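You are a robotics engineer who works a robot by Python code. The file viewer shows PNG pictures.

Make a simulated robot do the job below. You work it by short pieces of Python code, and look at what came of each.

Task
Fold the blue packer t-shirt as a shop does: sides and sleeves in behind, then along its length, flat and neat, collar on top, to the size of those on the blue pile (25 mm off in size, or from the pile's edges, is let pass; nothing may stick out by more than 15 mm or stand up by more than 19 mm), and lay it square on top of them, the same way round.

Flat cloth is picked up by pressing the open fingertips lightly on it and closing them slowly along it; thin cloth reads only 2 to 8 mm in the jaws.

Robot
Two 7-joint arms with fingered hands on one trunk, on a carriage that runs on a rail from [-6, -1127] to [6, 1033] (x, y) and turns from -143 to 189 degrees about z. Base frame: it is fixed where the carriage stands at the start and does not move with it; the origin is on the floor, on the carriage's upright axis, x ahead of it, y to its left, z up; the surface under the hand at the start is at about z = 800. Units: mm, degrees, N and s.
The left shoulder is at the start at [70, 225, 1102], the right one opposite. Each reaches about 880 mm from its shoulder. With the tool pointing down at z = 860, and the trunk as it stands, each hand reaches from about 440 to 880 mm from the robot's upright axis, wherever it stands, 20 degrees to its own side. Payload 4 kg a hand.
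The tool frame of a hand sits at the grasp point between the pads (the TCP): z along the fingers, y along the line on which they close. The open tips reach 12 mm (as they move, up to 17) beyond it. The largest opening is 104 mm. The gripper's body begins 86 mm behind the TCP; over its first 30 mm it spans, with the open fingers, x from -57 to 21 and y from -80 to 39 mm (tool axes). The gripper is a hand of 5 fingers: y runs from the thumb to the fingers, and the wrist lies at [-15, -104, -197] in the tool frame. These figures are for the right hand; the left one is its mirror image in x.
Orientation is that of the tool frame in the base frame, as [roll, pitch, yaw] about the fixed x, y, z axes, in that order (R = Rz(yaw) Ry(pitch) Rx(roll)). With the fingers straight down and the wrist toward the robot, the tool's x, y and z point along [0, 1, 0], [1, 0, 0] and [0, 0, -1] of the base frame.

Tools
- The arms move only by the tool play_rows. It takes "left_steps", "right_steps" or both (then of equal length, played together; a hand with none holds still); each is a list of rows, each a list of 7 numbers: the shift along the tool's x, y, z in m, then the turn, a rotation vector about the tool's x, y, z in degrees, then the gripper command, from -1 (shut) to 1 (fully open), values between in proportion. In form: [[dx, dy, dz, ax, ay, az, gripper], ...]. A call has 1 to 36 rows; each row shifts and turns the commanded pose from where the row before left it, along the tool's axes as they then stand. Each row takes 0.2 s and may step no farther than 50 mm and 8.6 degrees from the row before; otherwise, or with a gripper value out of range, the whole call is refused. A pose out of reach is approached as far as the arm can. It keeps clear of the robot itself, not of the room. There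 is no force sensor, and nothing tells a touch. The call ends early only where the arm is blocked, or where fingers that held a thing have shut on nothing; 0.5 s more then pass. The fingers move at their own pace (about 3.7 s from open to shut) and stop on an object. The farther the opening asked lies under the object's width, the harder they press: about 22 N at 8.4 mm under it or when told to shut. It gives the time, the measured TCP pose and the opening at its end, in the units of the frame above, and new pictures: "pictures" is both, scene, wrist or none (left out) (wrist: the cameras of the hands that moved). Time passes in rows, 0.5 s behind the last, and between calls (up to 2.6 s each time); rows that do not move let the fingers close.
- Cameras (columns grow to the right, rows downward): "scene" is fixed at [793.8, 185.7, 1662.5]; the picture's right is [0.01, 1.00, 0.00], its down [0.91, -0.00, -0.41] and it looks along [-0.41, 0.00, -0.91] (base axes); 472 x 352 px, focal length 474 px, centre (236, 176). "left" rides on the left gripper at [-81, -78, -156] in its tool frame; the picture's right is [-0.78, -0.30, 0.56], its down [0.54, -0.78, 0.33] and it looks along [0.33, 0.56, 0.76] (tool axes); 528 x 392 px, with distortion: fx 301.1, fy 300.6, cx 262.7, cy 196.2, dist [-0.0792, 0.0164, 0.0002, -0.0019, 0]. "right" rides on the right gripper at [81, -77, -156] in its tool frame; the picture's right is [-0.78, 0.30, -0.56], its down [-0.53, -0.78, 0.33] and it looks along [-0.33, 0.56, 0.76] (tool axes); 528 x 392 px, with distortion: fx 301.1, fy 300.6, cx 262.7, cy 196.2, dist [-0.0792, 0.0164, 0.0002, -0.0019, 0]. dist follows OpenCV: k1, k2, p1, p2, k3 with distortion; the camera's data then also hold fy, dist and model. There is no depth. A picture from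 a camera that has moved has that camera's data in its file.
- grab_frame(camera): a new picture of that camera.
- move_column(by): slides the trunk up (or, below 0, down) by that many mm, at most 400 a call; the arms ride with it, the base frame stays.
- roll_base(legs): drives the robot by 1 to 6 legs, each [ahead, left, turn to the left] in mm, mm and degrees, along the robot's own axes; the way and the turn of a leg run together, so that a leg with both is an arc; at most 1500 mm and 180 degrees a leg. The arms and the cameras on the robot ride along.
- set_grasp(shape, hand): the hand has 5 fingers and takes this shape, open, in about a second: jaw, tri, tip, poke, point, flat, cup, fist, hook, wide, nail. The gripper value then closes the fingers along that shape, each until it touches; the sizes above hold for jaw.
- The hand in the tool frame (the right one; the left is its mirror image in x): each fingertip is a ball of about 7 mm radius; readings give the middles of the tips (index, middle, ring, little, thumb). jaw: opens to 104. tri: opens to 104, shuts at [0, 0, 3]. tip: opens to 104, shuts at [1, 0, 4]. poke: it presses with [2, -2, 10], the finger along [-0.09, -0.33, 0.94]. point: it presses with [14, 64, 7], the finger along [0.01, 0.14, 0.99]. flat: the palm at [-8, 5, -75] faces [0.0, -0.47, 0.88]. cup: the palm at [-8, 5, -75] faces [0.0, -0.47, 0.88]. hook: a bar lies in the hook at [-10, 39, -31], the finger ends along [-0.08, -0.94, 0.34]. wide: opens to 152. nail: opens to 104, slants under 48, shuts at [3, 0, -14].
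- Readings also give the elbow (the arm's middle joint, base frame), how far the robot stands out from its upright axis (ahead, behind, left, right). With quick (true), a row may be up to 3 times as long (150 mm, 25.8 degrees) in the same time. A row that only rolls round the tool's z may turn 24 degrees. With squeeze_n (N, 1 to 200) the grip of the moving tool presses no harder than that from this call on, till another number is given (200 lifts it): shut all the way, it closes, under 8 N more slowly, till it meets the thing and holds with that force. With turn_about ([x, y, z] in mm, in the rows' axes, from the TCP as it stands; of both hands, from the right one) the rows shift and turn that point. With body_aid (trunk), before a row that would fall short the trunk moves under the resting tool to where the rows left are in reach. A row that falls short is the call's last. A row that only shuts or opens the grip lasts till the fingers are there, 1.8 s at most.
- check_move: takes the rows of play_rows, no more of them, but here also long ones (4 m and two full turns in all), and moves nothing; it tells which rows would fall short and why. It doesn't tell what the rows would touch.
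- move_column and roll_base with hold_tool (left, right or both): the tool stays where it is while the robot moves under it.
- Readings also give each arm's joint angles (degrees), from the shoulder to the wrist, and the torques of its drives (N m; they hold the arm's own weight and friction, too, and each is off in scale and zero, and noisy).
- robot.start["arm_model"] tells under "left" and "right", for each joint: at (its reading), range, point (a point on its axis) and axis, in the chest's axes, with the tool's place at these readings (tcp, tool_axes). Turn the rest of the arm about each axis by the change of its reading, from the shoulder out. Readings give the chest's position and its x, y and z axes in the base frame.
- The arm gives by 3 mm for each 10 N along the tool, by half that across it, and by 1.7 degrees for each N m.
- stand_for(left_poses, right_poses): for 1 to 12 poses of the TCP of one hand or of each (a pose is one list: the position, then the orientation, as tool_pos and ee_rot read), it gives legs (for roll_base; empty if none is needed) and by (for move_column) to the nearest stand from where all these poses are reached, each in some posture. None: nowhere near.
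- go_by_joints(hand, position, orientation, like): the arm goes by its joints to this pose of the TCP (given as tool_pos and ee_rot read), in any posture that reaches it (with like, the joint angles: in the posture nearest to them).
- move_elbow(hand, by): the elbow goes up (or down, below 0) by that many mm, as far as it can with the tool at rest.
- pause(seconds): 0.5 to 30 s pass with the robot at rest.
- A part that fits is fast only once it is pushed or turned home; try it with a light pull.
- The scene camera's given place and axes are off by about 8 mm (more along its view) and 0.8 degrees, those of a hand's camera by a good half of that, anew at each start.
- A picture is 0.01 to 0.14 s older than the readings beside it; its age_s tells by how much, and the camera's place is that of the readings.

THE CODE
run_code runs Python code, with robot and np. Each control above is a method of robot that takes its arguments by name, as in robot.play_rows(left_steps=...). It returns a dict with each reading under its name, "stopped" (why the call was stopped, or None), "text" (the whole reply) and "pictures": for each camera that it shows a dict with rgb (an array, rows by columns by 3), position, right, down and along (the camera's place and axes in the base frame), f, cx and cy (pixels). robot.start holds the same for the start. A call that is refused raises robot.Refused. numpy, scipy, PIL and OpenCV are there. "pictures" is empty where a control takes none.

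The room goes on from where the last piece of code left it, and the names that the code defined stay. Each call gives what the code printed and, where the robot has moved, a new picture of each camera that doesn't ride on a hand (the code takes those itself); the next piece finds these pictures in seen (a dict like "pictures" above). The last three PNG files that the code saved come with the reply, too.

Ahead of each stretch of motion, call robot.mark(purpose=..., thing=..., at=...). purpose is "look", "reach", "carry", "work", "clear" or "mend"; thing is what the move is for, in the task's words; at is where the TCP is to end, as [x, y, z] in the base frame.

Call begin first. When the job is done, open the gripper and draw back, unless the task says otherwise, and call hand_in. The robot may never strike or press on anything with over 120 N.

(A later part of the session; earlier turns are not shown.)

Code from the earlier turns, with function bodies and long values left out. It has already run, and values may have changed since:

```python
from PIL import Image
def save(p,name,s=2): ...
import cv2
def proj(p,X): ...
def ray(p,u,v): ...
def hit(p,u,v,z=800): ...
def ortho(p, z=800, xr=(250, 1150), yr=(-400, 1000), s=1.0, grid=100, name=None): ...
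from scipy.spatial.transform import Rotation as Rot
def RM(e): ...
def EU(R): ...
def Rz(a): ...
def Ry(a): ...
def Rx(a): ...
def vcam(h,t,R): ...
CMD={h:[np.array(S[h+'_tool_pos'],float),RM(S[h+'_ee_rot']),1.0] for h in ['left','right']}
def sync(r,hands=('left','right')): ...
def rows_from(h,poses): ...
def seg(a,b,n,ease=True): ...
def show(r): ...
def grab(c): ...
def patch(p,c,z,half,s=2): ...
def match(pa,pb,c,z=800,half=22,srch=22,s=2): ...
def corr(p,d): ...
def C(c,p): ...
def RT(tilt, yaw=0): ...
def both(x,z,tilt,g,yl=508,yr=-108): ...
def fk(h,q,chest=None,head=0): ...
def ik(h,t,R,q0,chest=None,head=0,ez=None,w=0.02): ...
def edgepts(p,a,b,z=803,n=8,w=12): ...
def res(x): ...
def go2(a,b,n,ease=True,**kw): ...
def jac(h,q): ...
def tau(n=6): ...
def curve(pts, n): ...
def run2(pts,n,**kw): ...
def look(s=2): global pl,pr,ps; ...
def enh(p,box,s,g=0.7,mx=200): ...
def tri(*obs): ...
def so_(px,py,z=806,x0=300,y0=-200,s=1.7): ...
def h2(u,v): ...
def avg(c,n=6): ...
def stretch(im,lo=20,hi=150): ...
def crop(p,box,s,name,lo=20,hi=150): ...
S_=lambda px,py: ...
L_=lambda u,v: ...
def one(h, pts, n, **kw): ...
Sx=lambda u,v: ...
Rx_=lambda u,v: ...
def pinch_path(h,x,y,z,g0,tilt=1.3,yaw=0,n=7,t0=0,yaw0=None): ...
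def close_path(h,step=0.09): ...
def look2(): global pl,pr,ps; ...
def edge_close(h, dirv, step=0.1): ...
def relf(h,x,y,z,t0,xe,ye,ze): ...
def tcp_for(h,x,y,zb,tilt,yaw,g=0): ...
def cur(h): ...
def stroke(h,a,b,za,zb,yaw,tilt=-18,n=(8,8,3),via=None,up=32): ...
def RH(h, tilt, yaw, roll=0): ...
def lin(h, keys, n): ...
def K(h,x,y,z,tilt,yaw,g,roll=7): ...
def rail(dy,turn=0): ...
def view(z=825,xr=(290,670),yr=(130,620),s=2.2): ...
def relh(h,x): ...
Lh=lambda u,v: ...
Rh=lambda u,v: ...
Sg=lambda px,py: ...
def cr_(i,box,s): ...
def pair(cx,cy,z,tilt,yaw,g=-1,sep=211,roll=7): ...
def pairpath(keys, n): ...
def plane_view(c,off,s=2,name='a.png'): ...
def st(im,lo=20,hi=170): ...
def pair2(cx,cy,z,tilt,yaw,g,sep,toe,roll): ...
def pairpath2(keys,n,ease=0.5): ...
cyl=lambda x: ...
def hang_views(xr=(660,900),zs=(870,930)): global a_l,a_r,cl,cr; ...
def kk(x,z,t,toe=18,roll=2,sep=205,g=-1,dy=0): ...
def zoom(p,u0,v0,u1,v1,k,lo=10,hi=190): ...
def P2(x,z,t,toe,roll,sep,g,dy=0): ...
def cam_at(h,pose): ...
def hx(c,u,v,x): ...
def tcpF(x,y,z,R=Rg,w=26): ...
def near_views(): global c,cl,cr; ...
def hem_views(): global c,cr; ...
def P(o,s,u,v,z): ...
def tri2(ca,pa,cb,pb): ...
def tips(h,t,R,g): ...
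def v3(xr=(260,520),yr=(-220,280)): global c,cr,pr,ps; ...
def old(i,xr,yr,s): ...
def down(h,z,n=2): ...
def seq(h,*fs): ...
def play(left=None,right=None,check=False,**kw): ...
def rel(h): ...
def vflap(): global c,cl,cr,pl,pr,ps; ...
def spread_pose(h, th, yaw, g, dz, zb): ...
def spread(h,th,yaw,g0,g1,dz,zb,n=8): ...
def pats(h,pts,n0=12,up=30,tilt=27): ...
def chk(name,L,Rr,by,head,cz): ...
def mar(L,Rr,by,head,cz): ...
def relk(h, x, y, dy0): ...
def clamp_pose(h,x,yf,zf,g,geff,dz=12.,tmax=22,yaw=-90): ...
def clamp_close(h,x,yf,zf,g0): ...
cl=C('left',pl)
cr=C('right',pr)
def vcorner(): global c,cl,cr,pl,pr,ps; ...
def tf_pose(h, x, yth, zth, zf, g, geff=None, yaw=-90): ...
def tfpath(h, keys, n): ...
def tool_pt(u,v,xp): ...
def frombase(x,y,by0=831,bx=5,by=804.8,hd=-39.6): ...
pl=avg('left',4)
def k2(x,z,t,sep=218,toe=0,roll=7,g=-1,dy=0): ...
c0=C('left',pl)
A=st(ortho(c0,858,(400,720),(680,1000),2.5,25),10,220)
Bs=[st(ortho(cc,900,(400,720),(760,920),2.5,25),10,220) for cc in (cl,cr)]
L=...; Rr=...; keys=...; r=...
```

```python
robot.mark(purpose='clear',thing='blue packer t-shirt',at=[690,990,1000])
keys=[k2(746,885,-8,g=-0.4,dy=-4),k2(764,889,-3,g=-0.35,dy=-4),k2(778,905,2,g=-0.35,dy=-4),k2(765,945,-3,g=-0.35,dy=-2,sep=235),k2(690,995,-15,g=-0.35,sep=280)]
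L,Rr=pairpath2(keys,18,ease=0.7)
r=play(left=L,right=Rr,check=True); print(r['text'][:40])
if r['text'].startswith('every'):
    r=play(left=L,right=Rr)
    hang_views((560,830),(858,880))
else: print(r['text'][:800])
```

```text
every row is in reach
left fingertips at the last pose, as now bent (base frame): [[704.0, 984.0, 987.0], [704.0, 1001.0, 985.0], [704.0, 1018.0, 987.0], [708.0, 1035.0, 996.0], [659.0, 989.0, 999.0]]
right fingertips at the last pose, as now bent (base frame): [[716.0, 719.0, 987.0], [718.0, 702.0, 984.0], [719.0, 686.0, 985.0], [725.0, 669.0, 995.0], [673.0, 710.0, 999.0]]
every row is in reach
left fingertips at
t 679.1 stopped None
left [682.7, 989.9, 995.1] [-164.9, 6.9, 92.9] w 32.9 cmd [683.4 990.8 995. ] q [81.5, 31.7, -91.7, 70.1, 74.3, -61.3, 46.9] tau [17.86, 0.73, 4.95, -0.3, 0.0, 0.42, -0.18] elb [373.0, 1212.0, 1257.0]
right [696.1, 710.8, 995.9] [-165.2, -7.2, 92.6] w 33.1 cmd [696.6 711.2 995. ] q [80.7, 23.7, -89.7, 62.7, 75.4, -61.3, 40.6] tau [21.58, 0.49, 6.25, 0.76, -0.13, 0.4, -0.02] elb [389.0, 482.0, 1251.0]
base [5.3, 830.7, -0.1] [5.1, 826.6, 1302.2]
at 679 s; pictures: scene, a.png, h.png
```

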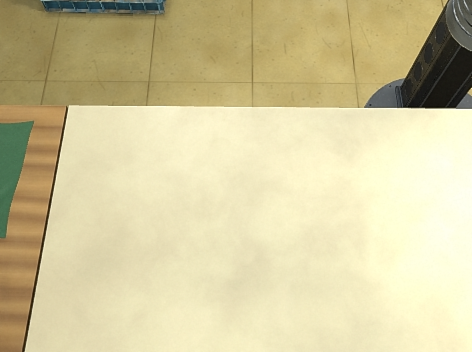

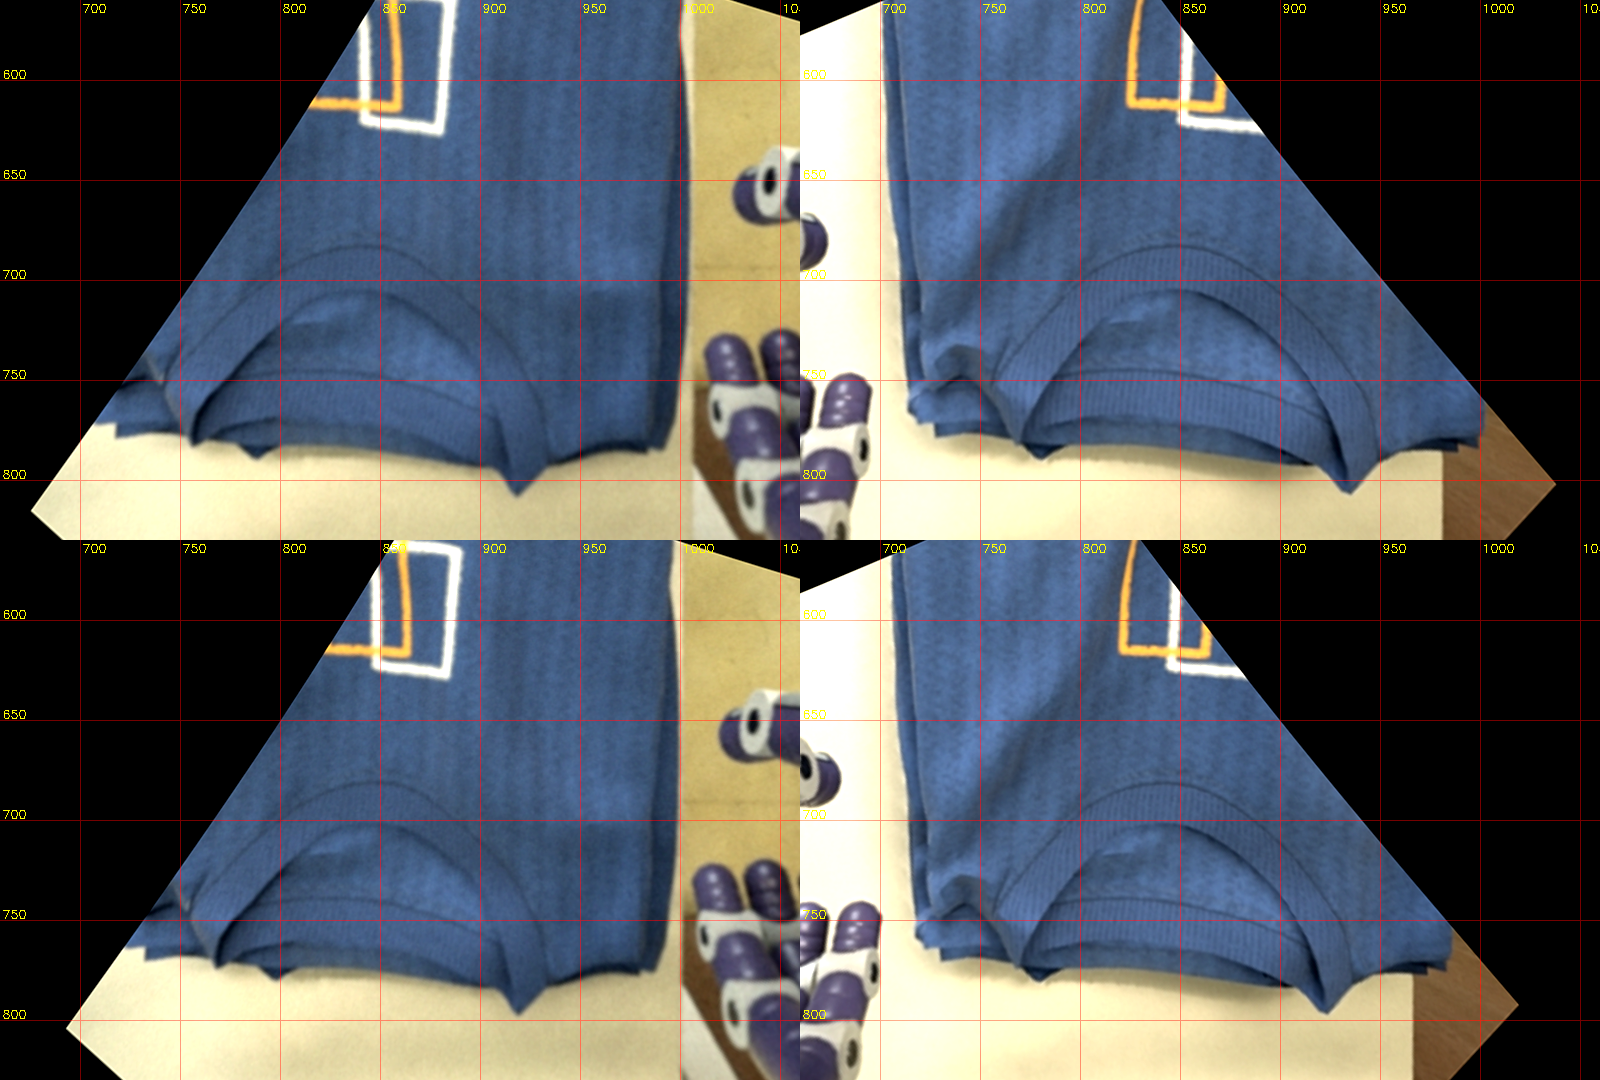

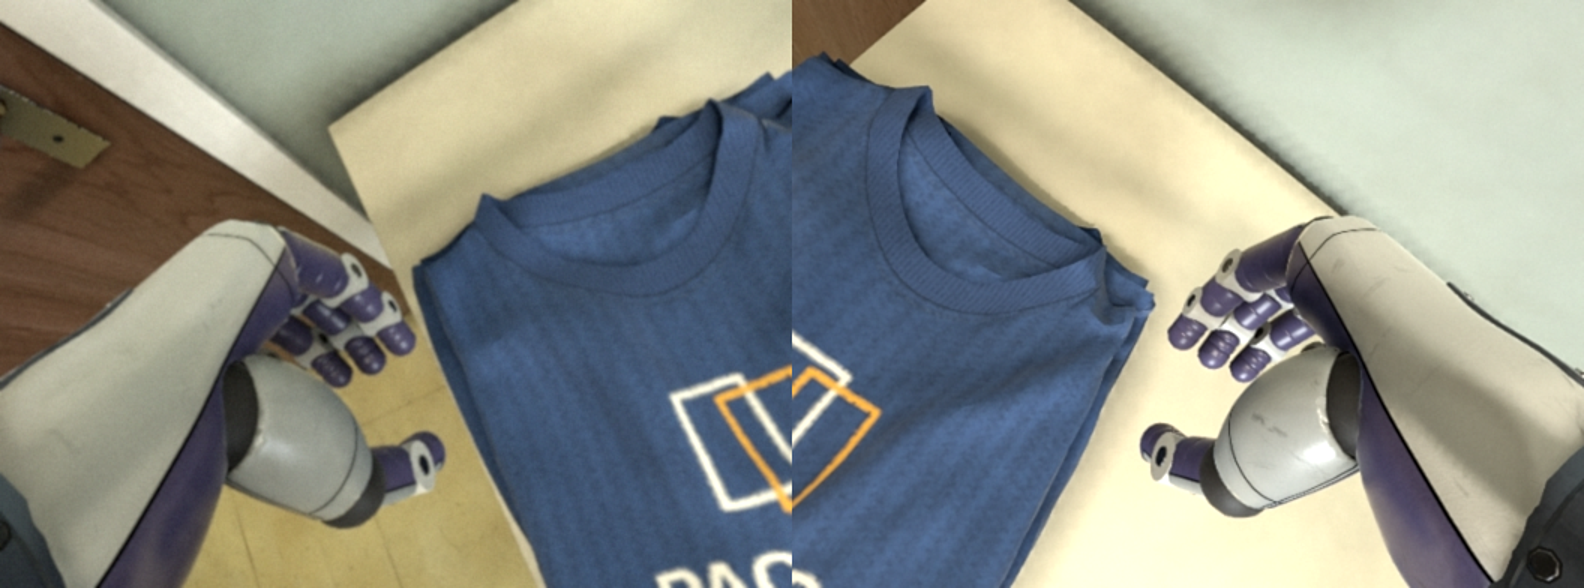

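```python
cl_a,cr_a=cl,cr
robot.mark(purpose='clear',thing='blue packer t-shirt',at=[497,1007,1020])
keys=[k2(690,995,-15,g=-0.35,sep=280),k2(505,1020,-18,g=-0.2,sep=320)]
L,Rr=pairpath2(keys,10,ease=0.7)
r=play(left=L,right=Rr)
hang_views((380,830),(875,))
cl_b,cr_b=cl,cr
```

```text
t 681.5 stopped None
left [496.3, 1001.4, 1020.9] [-161.9, 7.2, 93.1] w 40.0 cmd [ 497.5 1002.1 1020. ] q [83.3, 54.0, -93.4, 115.6, 67.5, -70.0, 70.0] tau [12.91, 1.18, 5.15, -0.06, -0.08, 0.28, -0.18] elb [291.0, 1314.0, 1274.0]
right [511.8, 682.3, 1020.5] [-162.0, -7.1, 92.8] w 40.2 cmd [ 512.5  682.5 1020. ] q [82.9, 47.6, -92.4, 110.8, 68.9, -69.5, 65.0] tau [15.47, 0.01, 6.96, 1.44, -0.25, 0.25, 0.03] elb [315.0, 363.0, 1270.0]
base [5.3, 830.7, -0.1] [5.0, 826.6, 1300.6]
at 682 s; pictures: scene, a.png, h.png
```

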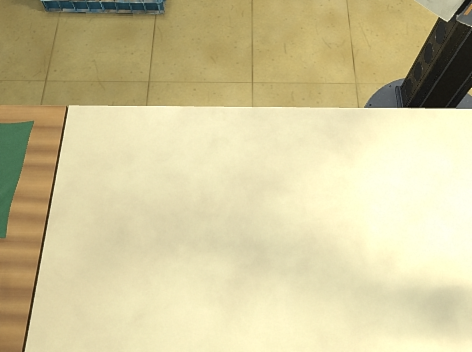

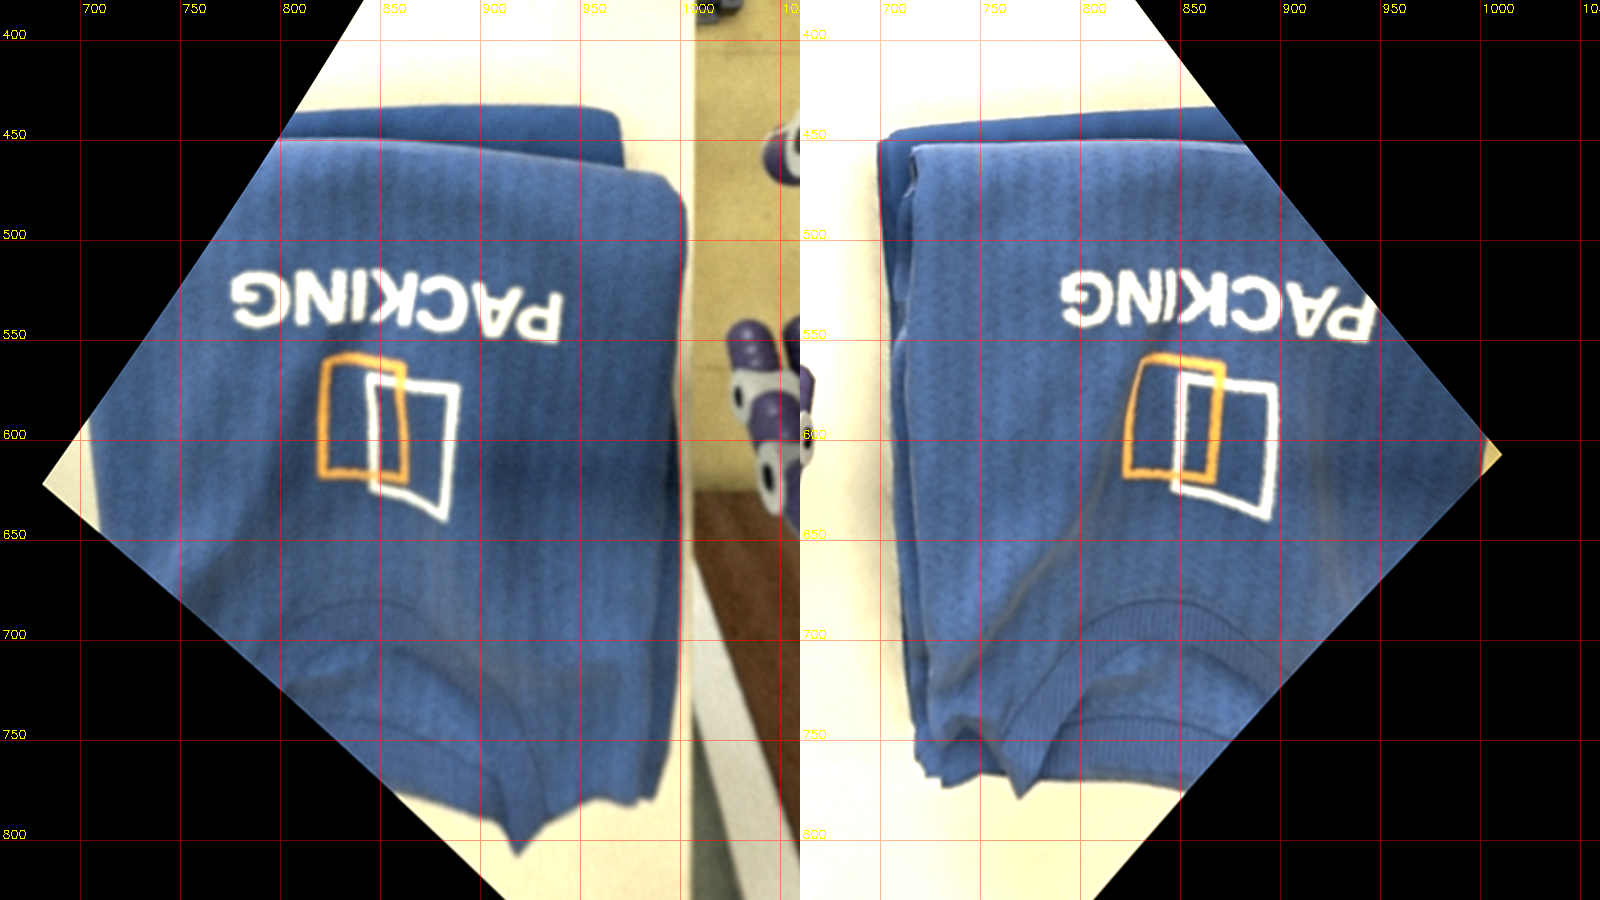

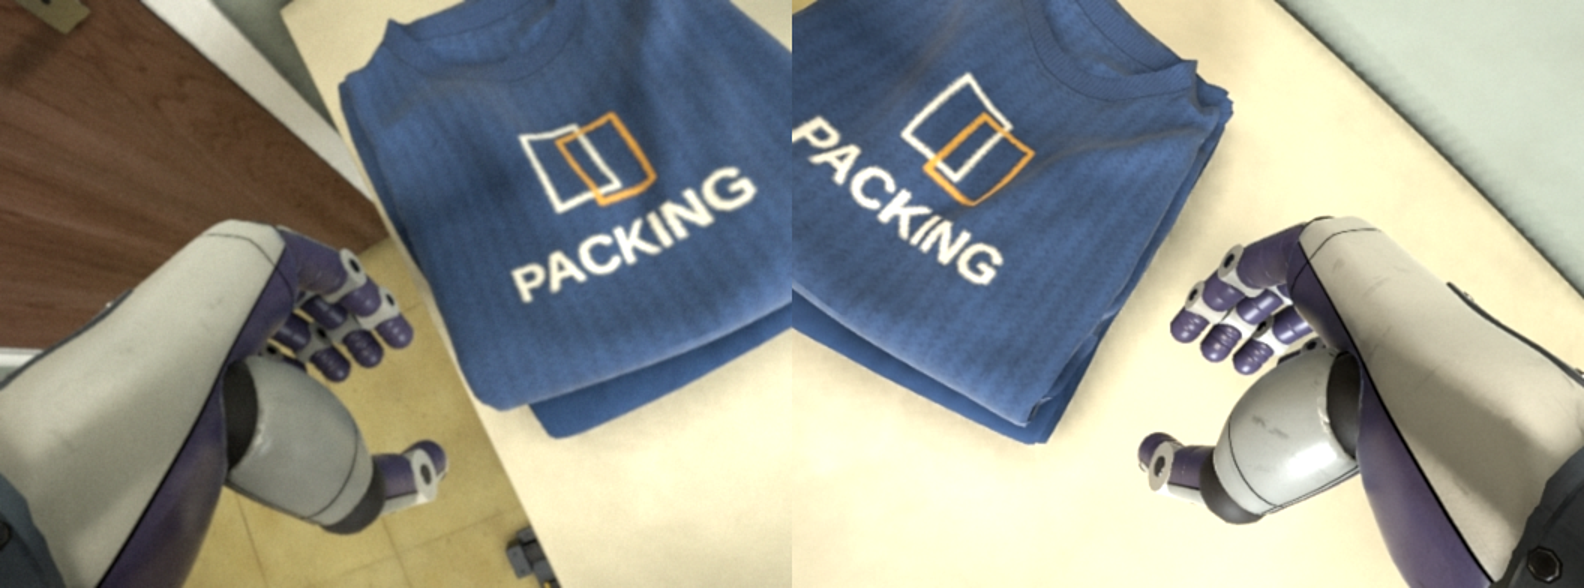

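```python
def sweep(cams,xr=(420,820),yr=(680,1020),zs=np.arange(850,925,1.5),s=1,win=6):
    xs=np.arange(xr[0],xr[1],1/s); ys=np.arange(yr[0],yr[1],1/s); Y,X=np.meshgrid(ys,xs)
    gs=[]
    for c_ in cams:
        g=np.log(c_['rgb'].astype(np.float32).mean(2)+8); g=cv2.GaussianBlur(g,(0,0),0.7)-cv2.GaussianBlur(g,(0,0),4); gs.append(g)
    sc=[]
    for z in zs:
        W=[];M=[]
        for c_,g in zip(cams,gs):
            uv=proj(c_,np.dstack([X,Y,np.full_like(X,z)])).astype(np.float32)
            m=((uv[...,0]>2)&(uv[...,0]<g.shape[1]-3)&(uv[...,1]>2)&(uv[...,1]<g.shape[0]-3)).astype(np.float32)
            W.append(cv2.remap(g,uv[...,0],uv[...,1],cv2.INTER_LINEAR)*m); M.append(m)
        num=0;den=1e-6
        G=lambda a:cv2.GaussianBlur(a,(0,0),win*s)
        for i in range(len(W)):
            for j in range(i):
                m=M[i]*M[j]; n_=G(W[i]*W[j])/np.sqrt(G(W[i]**2*m)*G(W[j]**2*m)+1e-12); w_=(G(m)>0.7)*1.0
                num=num+n_*w_; den=den+w_
        sc.append(num/den)
    sc=np.array(sc); return xs,ys,zs[sc.argmax(0)],sc.max(0)
def hmap(xs,ys,Z,S,thr=0.3,lo=865,hi=910,name='b.png'):
    im=cv2.applyColorMap(np.clip((Z-lo)/(hi-lo)*255,0,255).astype(np.uint8),cv2.COLORMAP_TURBO)[...,::-1].copy(); im[S<thr]=90
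    im=cv2.resize(im,None,fx=2.5,fy=2.5,interpolation=cv2.INTER_NEAREST)
    for i in range(10,len(xs),25):
        for j in range(10,len(ys),25):
            if S[i,j]>thr: cv2.putText(im,str(int(Z[i,j]-858)),(int(j*2.5)-8,int(i*2.5)+4),0,0.45,(255,255,255),2); cv2.putText(im,str(int(Z[i,j]-858)),(int(j*2.5)-8,int(i*2.5)+4),0,0.45,(0,0,0),1)
        cv2.putText(im,str(int(xs[i])),(0,int(i*2.5)-8),0,0.4,(255,255,0),1)
    for j in range(10,len(ys),25): cv2.putText(im,str(int(ys[j])),(int(j*2.5)-10,10),0,0.4,(255,255,0),1)
    Image.fromarray(im).save(name)
xs,ys,Z,S=sweep([cl_a,cr_a,cl_b,cr_b]); hmap(xs,ys,Z,S,0.25)
Image.fromarray(np.hstack([st(cl_b['rgb'],10,200)[150:330,250:528],st(cr_b['rgb'],10,200)[150:330,0:278]])).resize((1668,540),Image.BICUBIC).save('a.png')
```

```text
at 682 s; pictures: b.png, a.png
```

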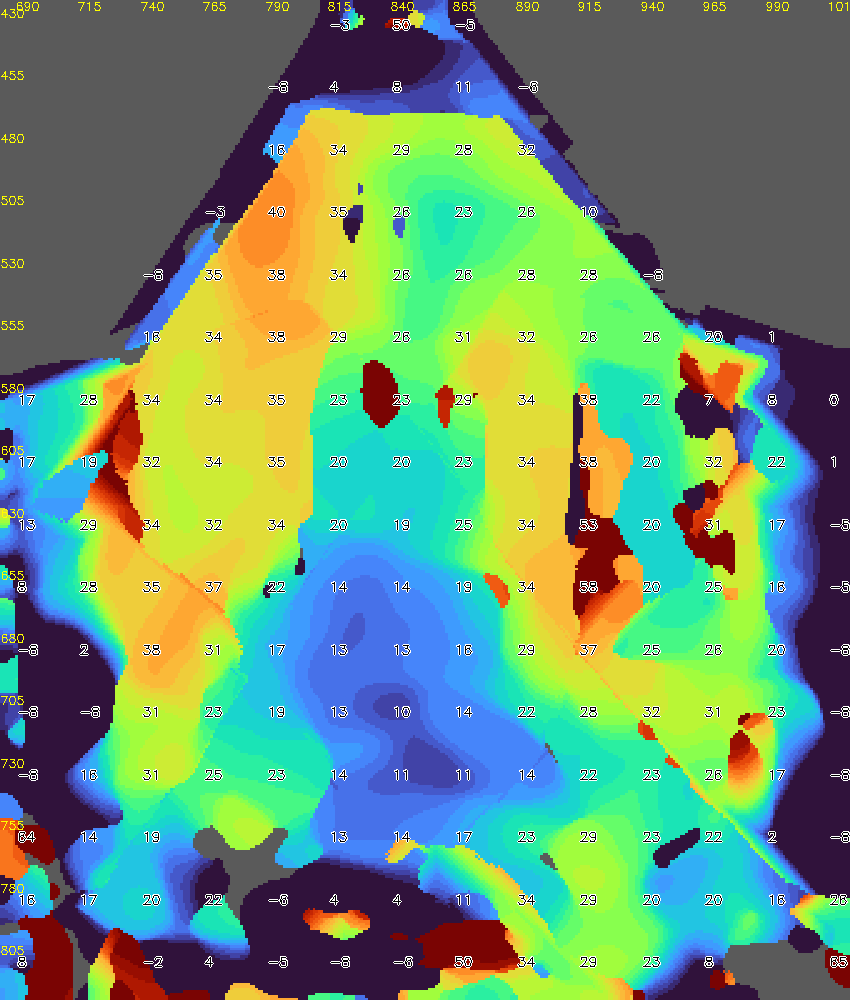

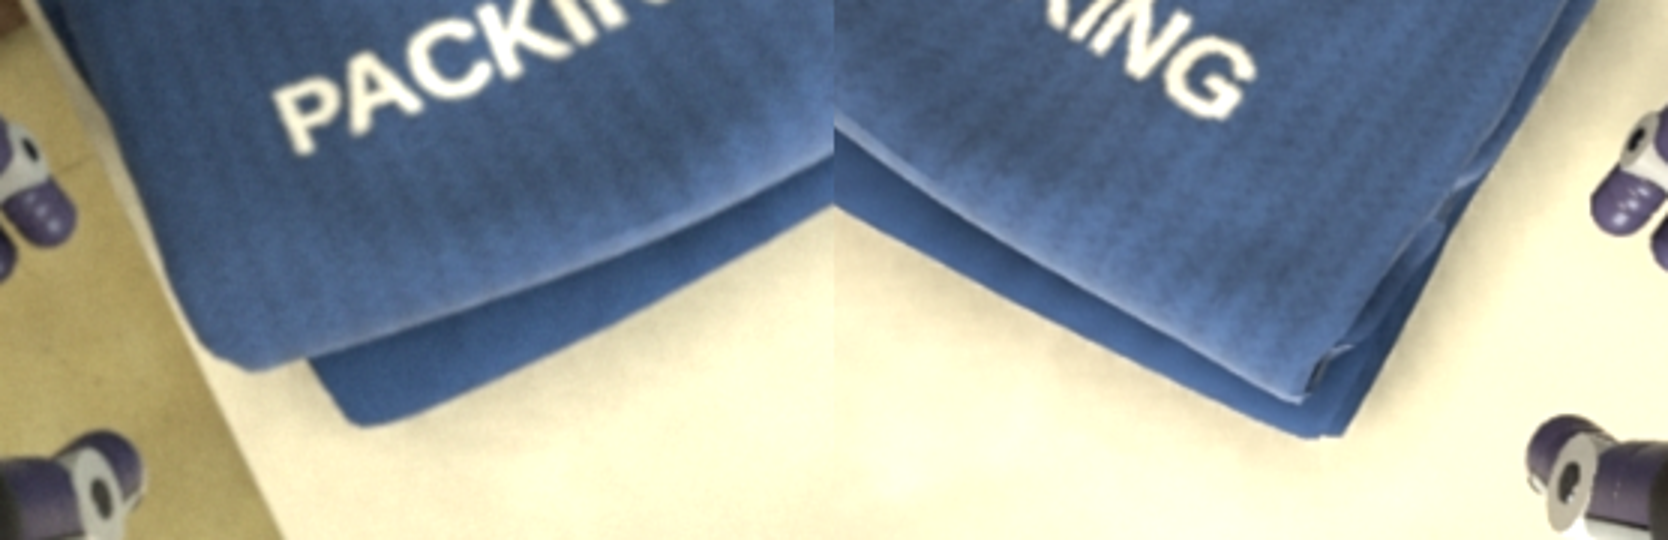

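```python
def ff_pose(h,xf,y,zth,zf,g,geff=None,yaw=0):
    ge=g if geff is None else geff; sep=15+52*(ge+1); tilt=np.arcsin(np.clip((zf-zth+1)/sep,-0.9,0.9)); d=sep*np.cos(tilt)
    return tf_pose(h,xf-d*np.cos(np.radians(yaw)),y-d*np.sin(np.radians(yaw)),zth,zf,g,geff,yaw)
def ffpath(h,keys,n,yaw=0):
    from scipy.interpolate import PchipInterpolator
    k=np.array(keys,float); d=np.r_[0,np.cumsum(np.linalg.norm(np.diff(k[:,:4],axis=0),axis=1)+np.abs(np.diff(k[:,4]))*60+1e-3)]
    s=np.arange(0,n+1)/n; q=PchipInterpolator(d/d[-1],k)(s)
    return [ff_pose(h,*q[i][:4],float(np.clip(q[min(i+1,n)][4],-1,1)),q[i][4],yaw) for i in range(1,n+1)]
NX={'left':(461,951),'right':(451,744)}
AP={};CLS={}
for h in NX:
    xn,y=NX[h]
    k0=[xn+29,y,880,908,-0.05]
    AP[h]=lin(h,[ff_pose(h,*k0)],12)
    CLS[h]=ffpath(h,[k0,[xn+28,y,866.5,888,-0.15],[xn+27,y,865.5,879,-0.45],[xn+26,y,866.5,878,-0.78]],14)
    t,R,g=CLS[h][-1]; CLS[h]+=[(t+np.array([0.6*i,0,0.5*i]),R,-1.0) for i in range(1,5)]
    for t,R,g in CLS[h][::2]: print(h,np.round(t,1),round(g,2),np.round(tips(h,t,R,g)[[0,1,2,4]],0).tolist())
r=play(left=AP['left']+CLS['left'],right=AP['right']+CLS['right'],check=True); print(r['text'][:600])
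```

```text
left [460.2 953.  893. ] -0.07 [[490.0, 948.0, 904.0], [490.0, 965.0, 902.0], [489.0, 982.0, 904.0], [432.0, 951.0, 877.0]]
left [460.4 952.9 885.9] -0.11 [[489.0, 948.0, 896.0], [489.0, 965.0, 893.0], [489.0, 982.0, 895.0], [433.0, 951.0, 871.0]]
left [460.9 952.8 881. ] -0.17 [[489.0, 948.0, 889.0], [489.0, 965.0, 887.0], [488.0, 981.0, 889.0], [435.0, 951.0, 867.0]]
left [462.2 952.5 878.2] -0.29 [[487.0, 947.0, 884.0], [488.0, 964.0, 882.0], [487.0, 981.0, 884.0], [438.0, 951.0, 867.0]]
left [465.  952.3 876.1] -0.44 [[487.0, 947.0, 880.0], [487.0, 964.0, 878.0], [486.0, 980.0, 880.0], [444.0, 951.0, 866.0]]
left [468.4 952.2 875.3] -0.6 [[486.0, 947.0, 879.0], [486.0, 963.0, 876.0], [486.0, 980.0, 878.0], [452.0, 951.0, 866.0]]
left [472.3 952.1 875.3] -0.78 [[486.0, 946.0, 878.0], [486.0, 963.0, 876.0], [485.0, 980.0, 878.0], [461.0, 951.0, 867.0]]
left [475.1 952.1 875.9] -1.0 [[483.0, 946.0, 876.0], [483.0, 963.0, 874.0], [482.0, 979.0, 876.0], [469.0, 951.0, 870.0]]
left [476.3 952.1 876.9] -1.0 [[484.0, 946.0, 877.0], [484.0, 963.0, 875.0], [483.0, 979.0, 877.0], [471.0, 951.0, 870.0]]
right [450.2 742.  893. ] -0.07 [[480.0, 747.0, 904.0], [480.0, 730.0, 902.0], [479.0, 713.0, 904.0], [422.0, 744.0, 877.0]]
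right [450.4 742.1 885.9] -0.11 [[479.0, 747.0, 896.0], [479.0, 730.0, 893.0], [479.0, 713.0, 895.0], [423.0, 744.0, 871.0]]
right [450.9 742.2 881. ] -0.17 [[479.0, 747.0, 889.0], [479.0, 730.0, 887.0], [478.0, 714.0, 889.0], [425.0, 744.0, 867.0]]
right [452.2 742.5 878.2] -0.29 [[477.0, 748.0, 884.0], [478.0, 731.0, 882.0], [477.0, 714.0, 884.0], [428.0, 744.0, 867.0]]
right [455.  742.7 876.1] -0.44 [[477.0, 748.0, 880.0], [477.0, 731.0, 878.0], [476.0, 715.0, 880.0], [434.0, 744.0, 866.0]]
right [458.4 742.8 875.3] -0.6 [[476.0, 748.0, 879.0], [476.0, 732.0, 876.0], [476.0, 715.0, 878.0], [442.0, 744.0, 866.0]]
right [462.3 742.9 875.3] -0.78 [[476.0, 749.0, 878.0], [476.0, 732.0, 876.0], [475.0, 715.0, 878.0], [451.0, 744.0, 867.0]]
right [465.1 742.9 875.9] -1.0 [[473.0, 749.0, 876.0], [473.0, 732.0, 874.0], [472.0, 716.0, 876.0], [459.0, 744.0, 870.0]]
right [466.3 742.9 876.9] -1.0 [[474.0, 749.0, 877.0], [474.0, 732.0, 875.0], [473.0, 716.0, 877.0], [461.0, 744.0, 870.0]]
every row is in reach
left fingertips at the last pose, as now bent (base frame): [[502.0, 946.0, 888.0], [502.0, 963.0, 886.0], [501.0, 981.0, 888.0], [497.0, 996.0, 898.0], [453.0, 950.0, 863.0]]
right fingertips at the last pose, as now bent (base frame): [[492.0, 748.0, 888.0], [492.0, 731.0, 886.0], [491.0, 714.0, 888.0], [487.0, 697.0, 898.0], [443.0, 745.0, 863.0]]
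every row is in reach
left fingertips at the last pose, as now bent (base frame): [[502.0, 946.0, 888.0], [502.0, 963.0, 886.0], [501.0, 981.0, 888.0], [497.0, 996.0, 898.0], [453.0, 950.0, 863.0]]
right fingertips at the last pose, as now bent (base frame): [[492.0, 748.0, 888.0], [492.0, 731.0, 886.0], [491.0, 714.0, 888.0], [487.0, 697.0, 898.0], [443.0, 745.0, 863.0]]
at 682 s; pictures: scene
```

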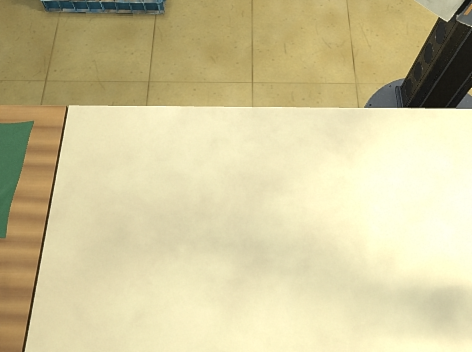

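```python
robot.mark(purpose='reach',thing='blue packer t-shirt, folded end',at=[460,953,897])
r=play(left=AP['left'],right=AP['right'])
hang_views((400,700),(878,))
cl_c,cr_c=cl,cr; print(np.round(cl['position']),np.round(cr['position']))
```

```text
t 684.3 stopped None
left [459.8, 951.6, 897.2] [153.3, 7.2, 90.1] w 48.5 cmd [460.4 953.1 897.1] q [50.7, 45.9, -106.8, 123.2, -25.9, -79.5, 113.1] tau [9.05, 4.47, 3.39, 2.34, -0.67, -0.31, -0.13] elb [267.0, 1282.0, 1138.0]
right [450.0, 742.1, 898.1] [153.0, -7.0, 90.1] w 48.3 cmd [450.4 741.9 897.1] q [50.8, 38.0, -108.0, 122.0, -24.8, -85.8, 112.1] tau [10.29, 1.53, 3.98, 5.34, -1.13, -0.42, 0.07] elb [286.0, 406.0, 1119.0]
base [5.3, 830.6, -0.1] [5.0, 826.5, 1300.7]
[ 324.  883. 1012.] [ 312.  809. 1014.]
at 685 s; pictures: scene, a.png, h.png
```

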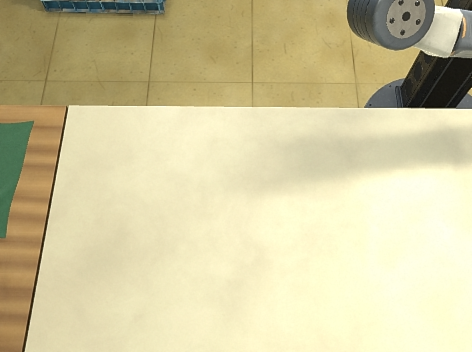

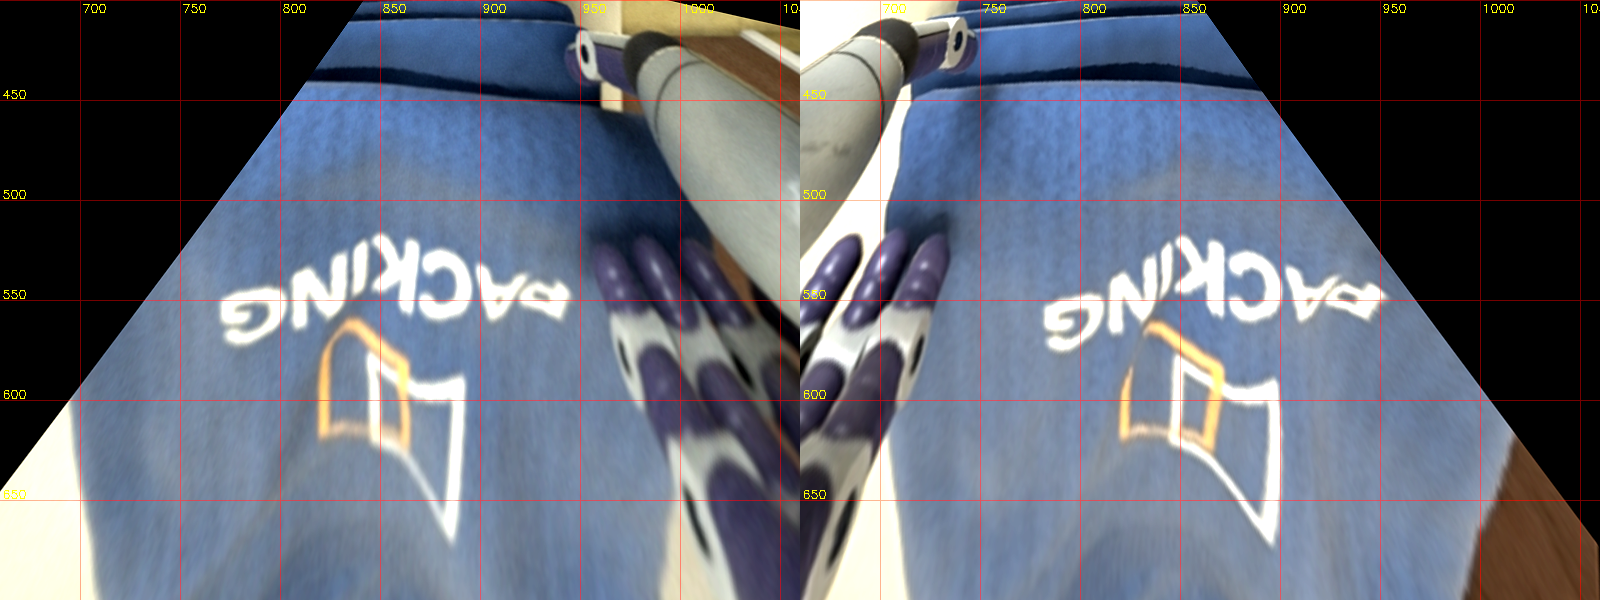

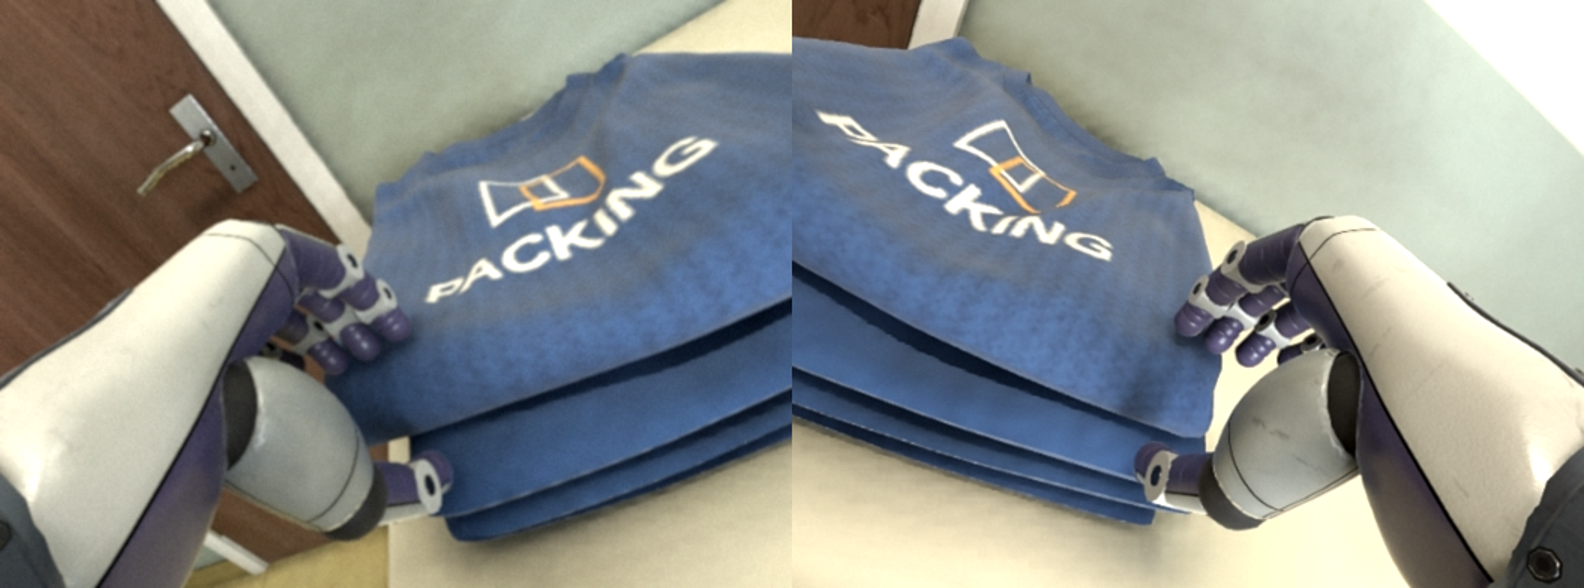

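```python
robot.mark(purpose='work',thing='blue packer t-shirt, folded end',at=[476,952,877])
r=play(left=CLS['left'],right=CLS['right'])
hang_views((400,700),(878,))
```

```text
t 689.3 stopped None
left [475.5, 951.1, 878.9] [151.9, 7.2, 90.1] w 11.0 cmd [476.9 952.1 877.4] q [50.4, 44.0, -107.6, 117.6, -27.9, -77.4, 116.0] tau [9.2, 5.37, 3.03, 1.98, -0.43, -0.24, -0.13] elb [272.0, 1273.0, 1132.0]
right [465.3, 743.9, 879.0] [151.8, -7.1, 90.2] w 5.5 cmd [466.9 742.9 877.4] q [49.7, 36.6, -107.8, 116.5, -26.7, -82.8, 114.1] tau [10.36, 2.84, 3.58, 4.58, -0.57, -0.29, -0.05] elb [286.0, 413.0, 1113.0]
base [5.3, 830.6, -0.1] [4.3, 826.7, 1301.3]
at 690 s; pictures: scene, a.png, h.png
```

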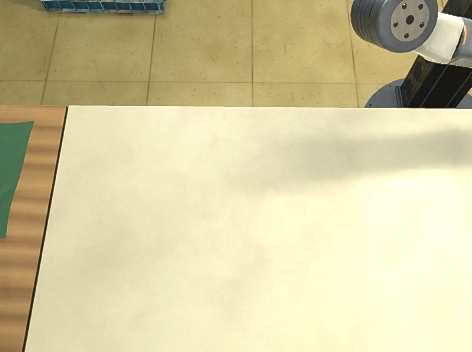

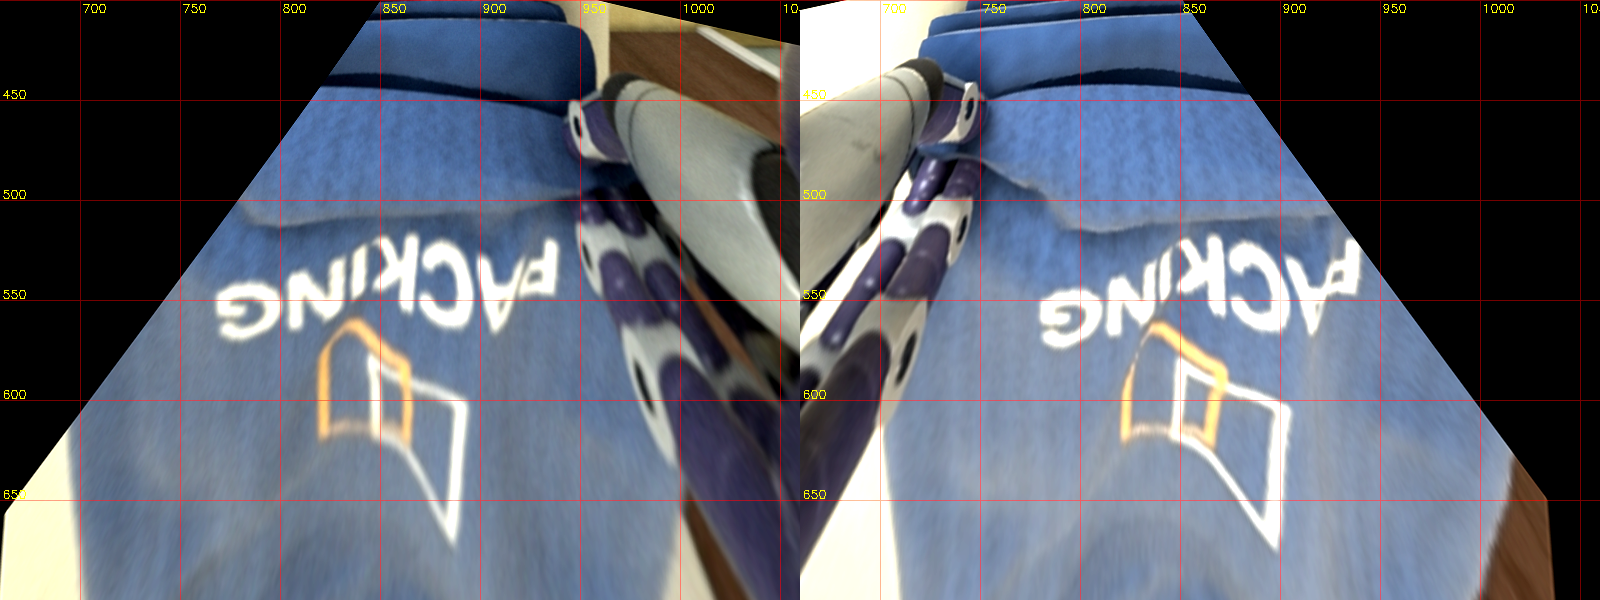

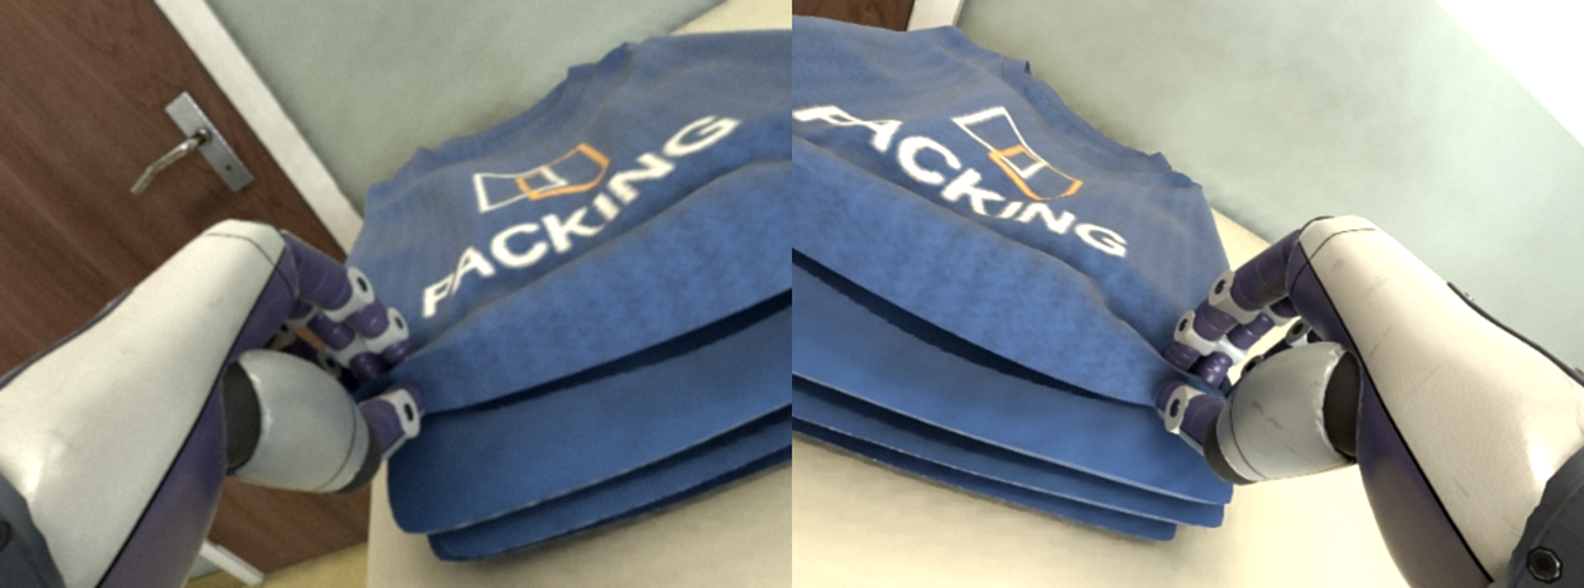

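```python
D={'left':np.array([-30,-19,0.]),'right':np.array([-7,-17,0.])}
Rz5=Rot.from_euler('z',4,degrees=True).as_matrix()
P={}
for h in D:
    t,R,g=CMD[h]
    P[h]=lin(h,[(t+D[h]*0.15+[0,0,9],R,-1.0),(t+D[h]*0.8+[0,0,11],Rz5@R,-1.0),(t+D[h]+[0,0,5],Rz5@R,-1.0)],12)
r=play(left=P['left'],right=P['right'],check=True); print(r['text'][:40])
if r['text'].startswith('every'):
    robot.mark(purpose='work',thing='blue packer t-shirt, folded end',at=[447,933,882])
    r=play(left=P['left'],right=P['right'])
    hang_views((380,820),(878,))
else: print(r['text'][:700])
```

```text
every row is in reach
left fingertips at the last pose, as now bent (base frame): [[462.0, 928.0, 888.0], [459.0, 945.0, 886.0], [454.0, 961.0, 885.0], [447.0, 977.0, 894.0], [443.0, 930.0, 882.0]]
right fingertips at the last pose, as now bent (base frame): [[470.0, 733.0, 886.0], [472.0, 716.0, 884.0], [467.0, 698.0, 883.0], [463.0, 682.0, 892.0], [454.0, 727.0, 880.0]]
every row is in reach
left fingertips at
t 692.5 stopped None
left [446.2, 932.5, 883.3] [151.8, 7.0, 93.9] w 10.6 cmd [446.9 933.1 882.4] q [46.8, 39.6, -107.2, 120.4, -28.7, -88.2, 114.6] tau [8.35, 3.14, 2.73, 2.69, -0.44, -0.12, -0.12] elb [273.0, 1252.0, 1110.0]
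right [459.1, 726.1, 883.4] [151.8, -7.0, 93.9] w 5.3 cmd [459.9 725.9 882.4] q [51.5, 41.7, -110.2, 119.4, -29.0, -78.0, 114.6] tau [10.49, 3.52, 3.31, 5.33, -0.85, -0.37, 0.03] elb [278.0, 389.0, 1130.0]
base [5.3, 830.6, -0.1] [5.1, 826.7, 1301.6]
at 693 s; pictures: scene, a.png, h.png
```

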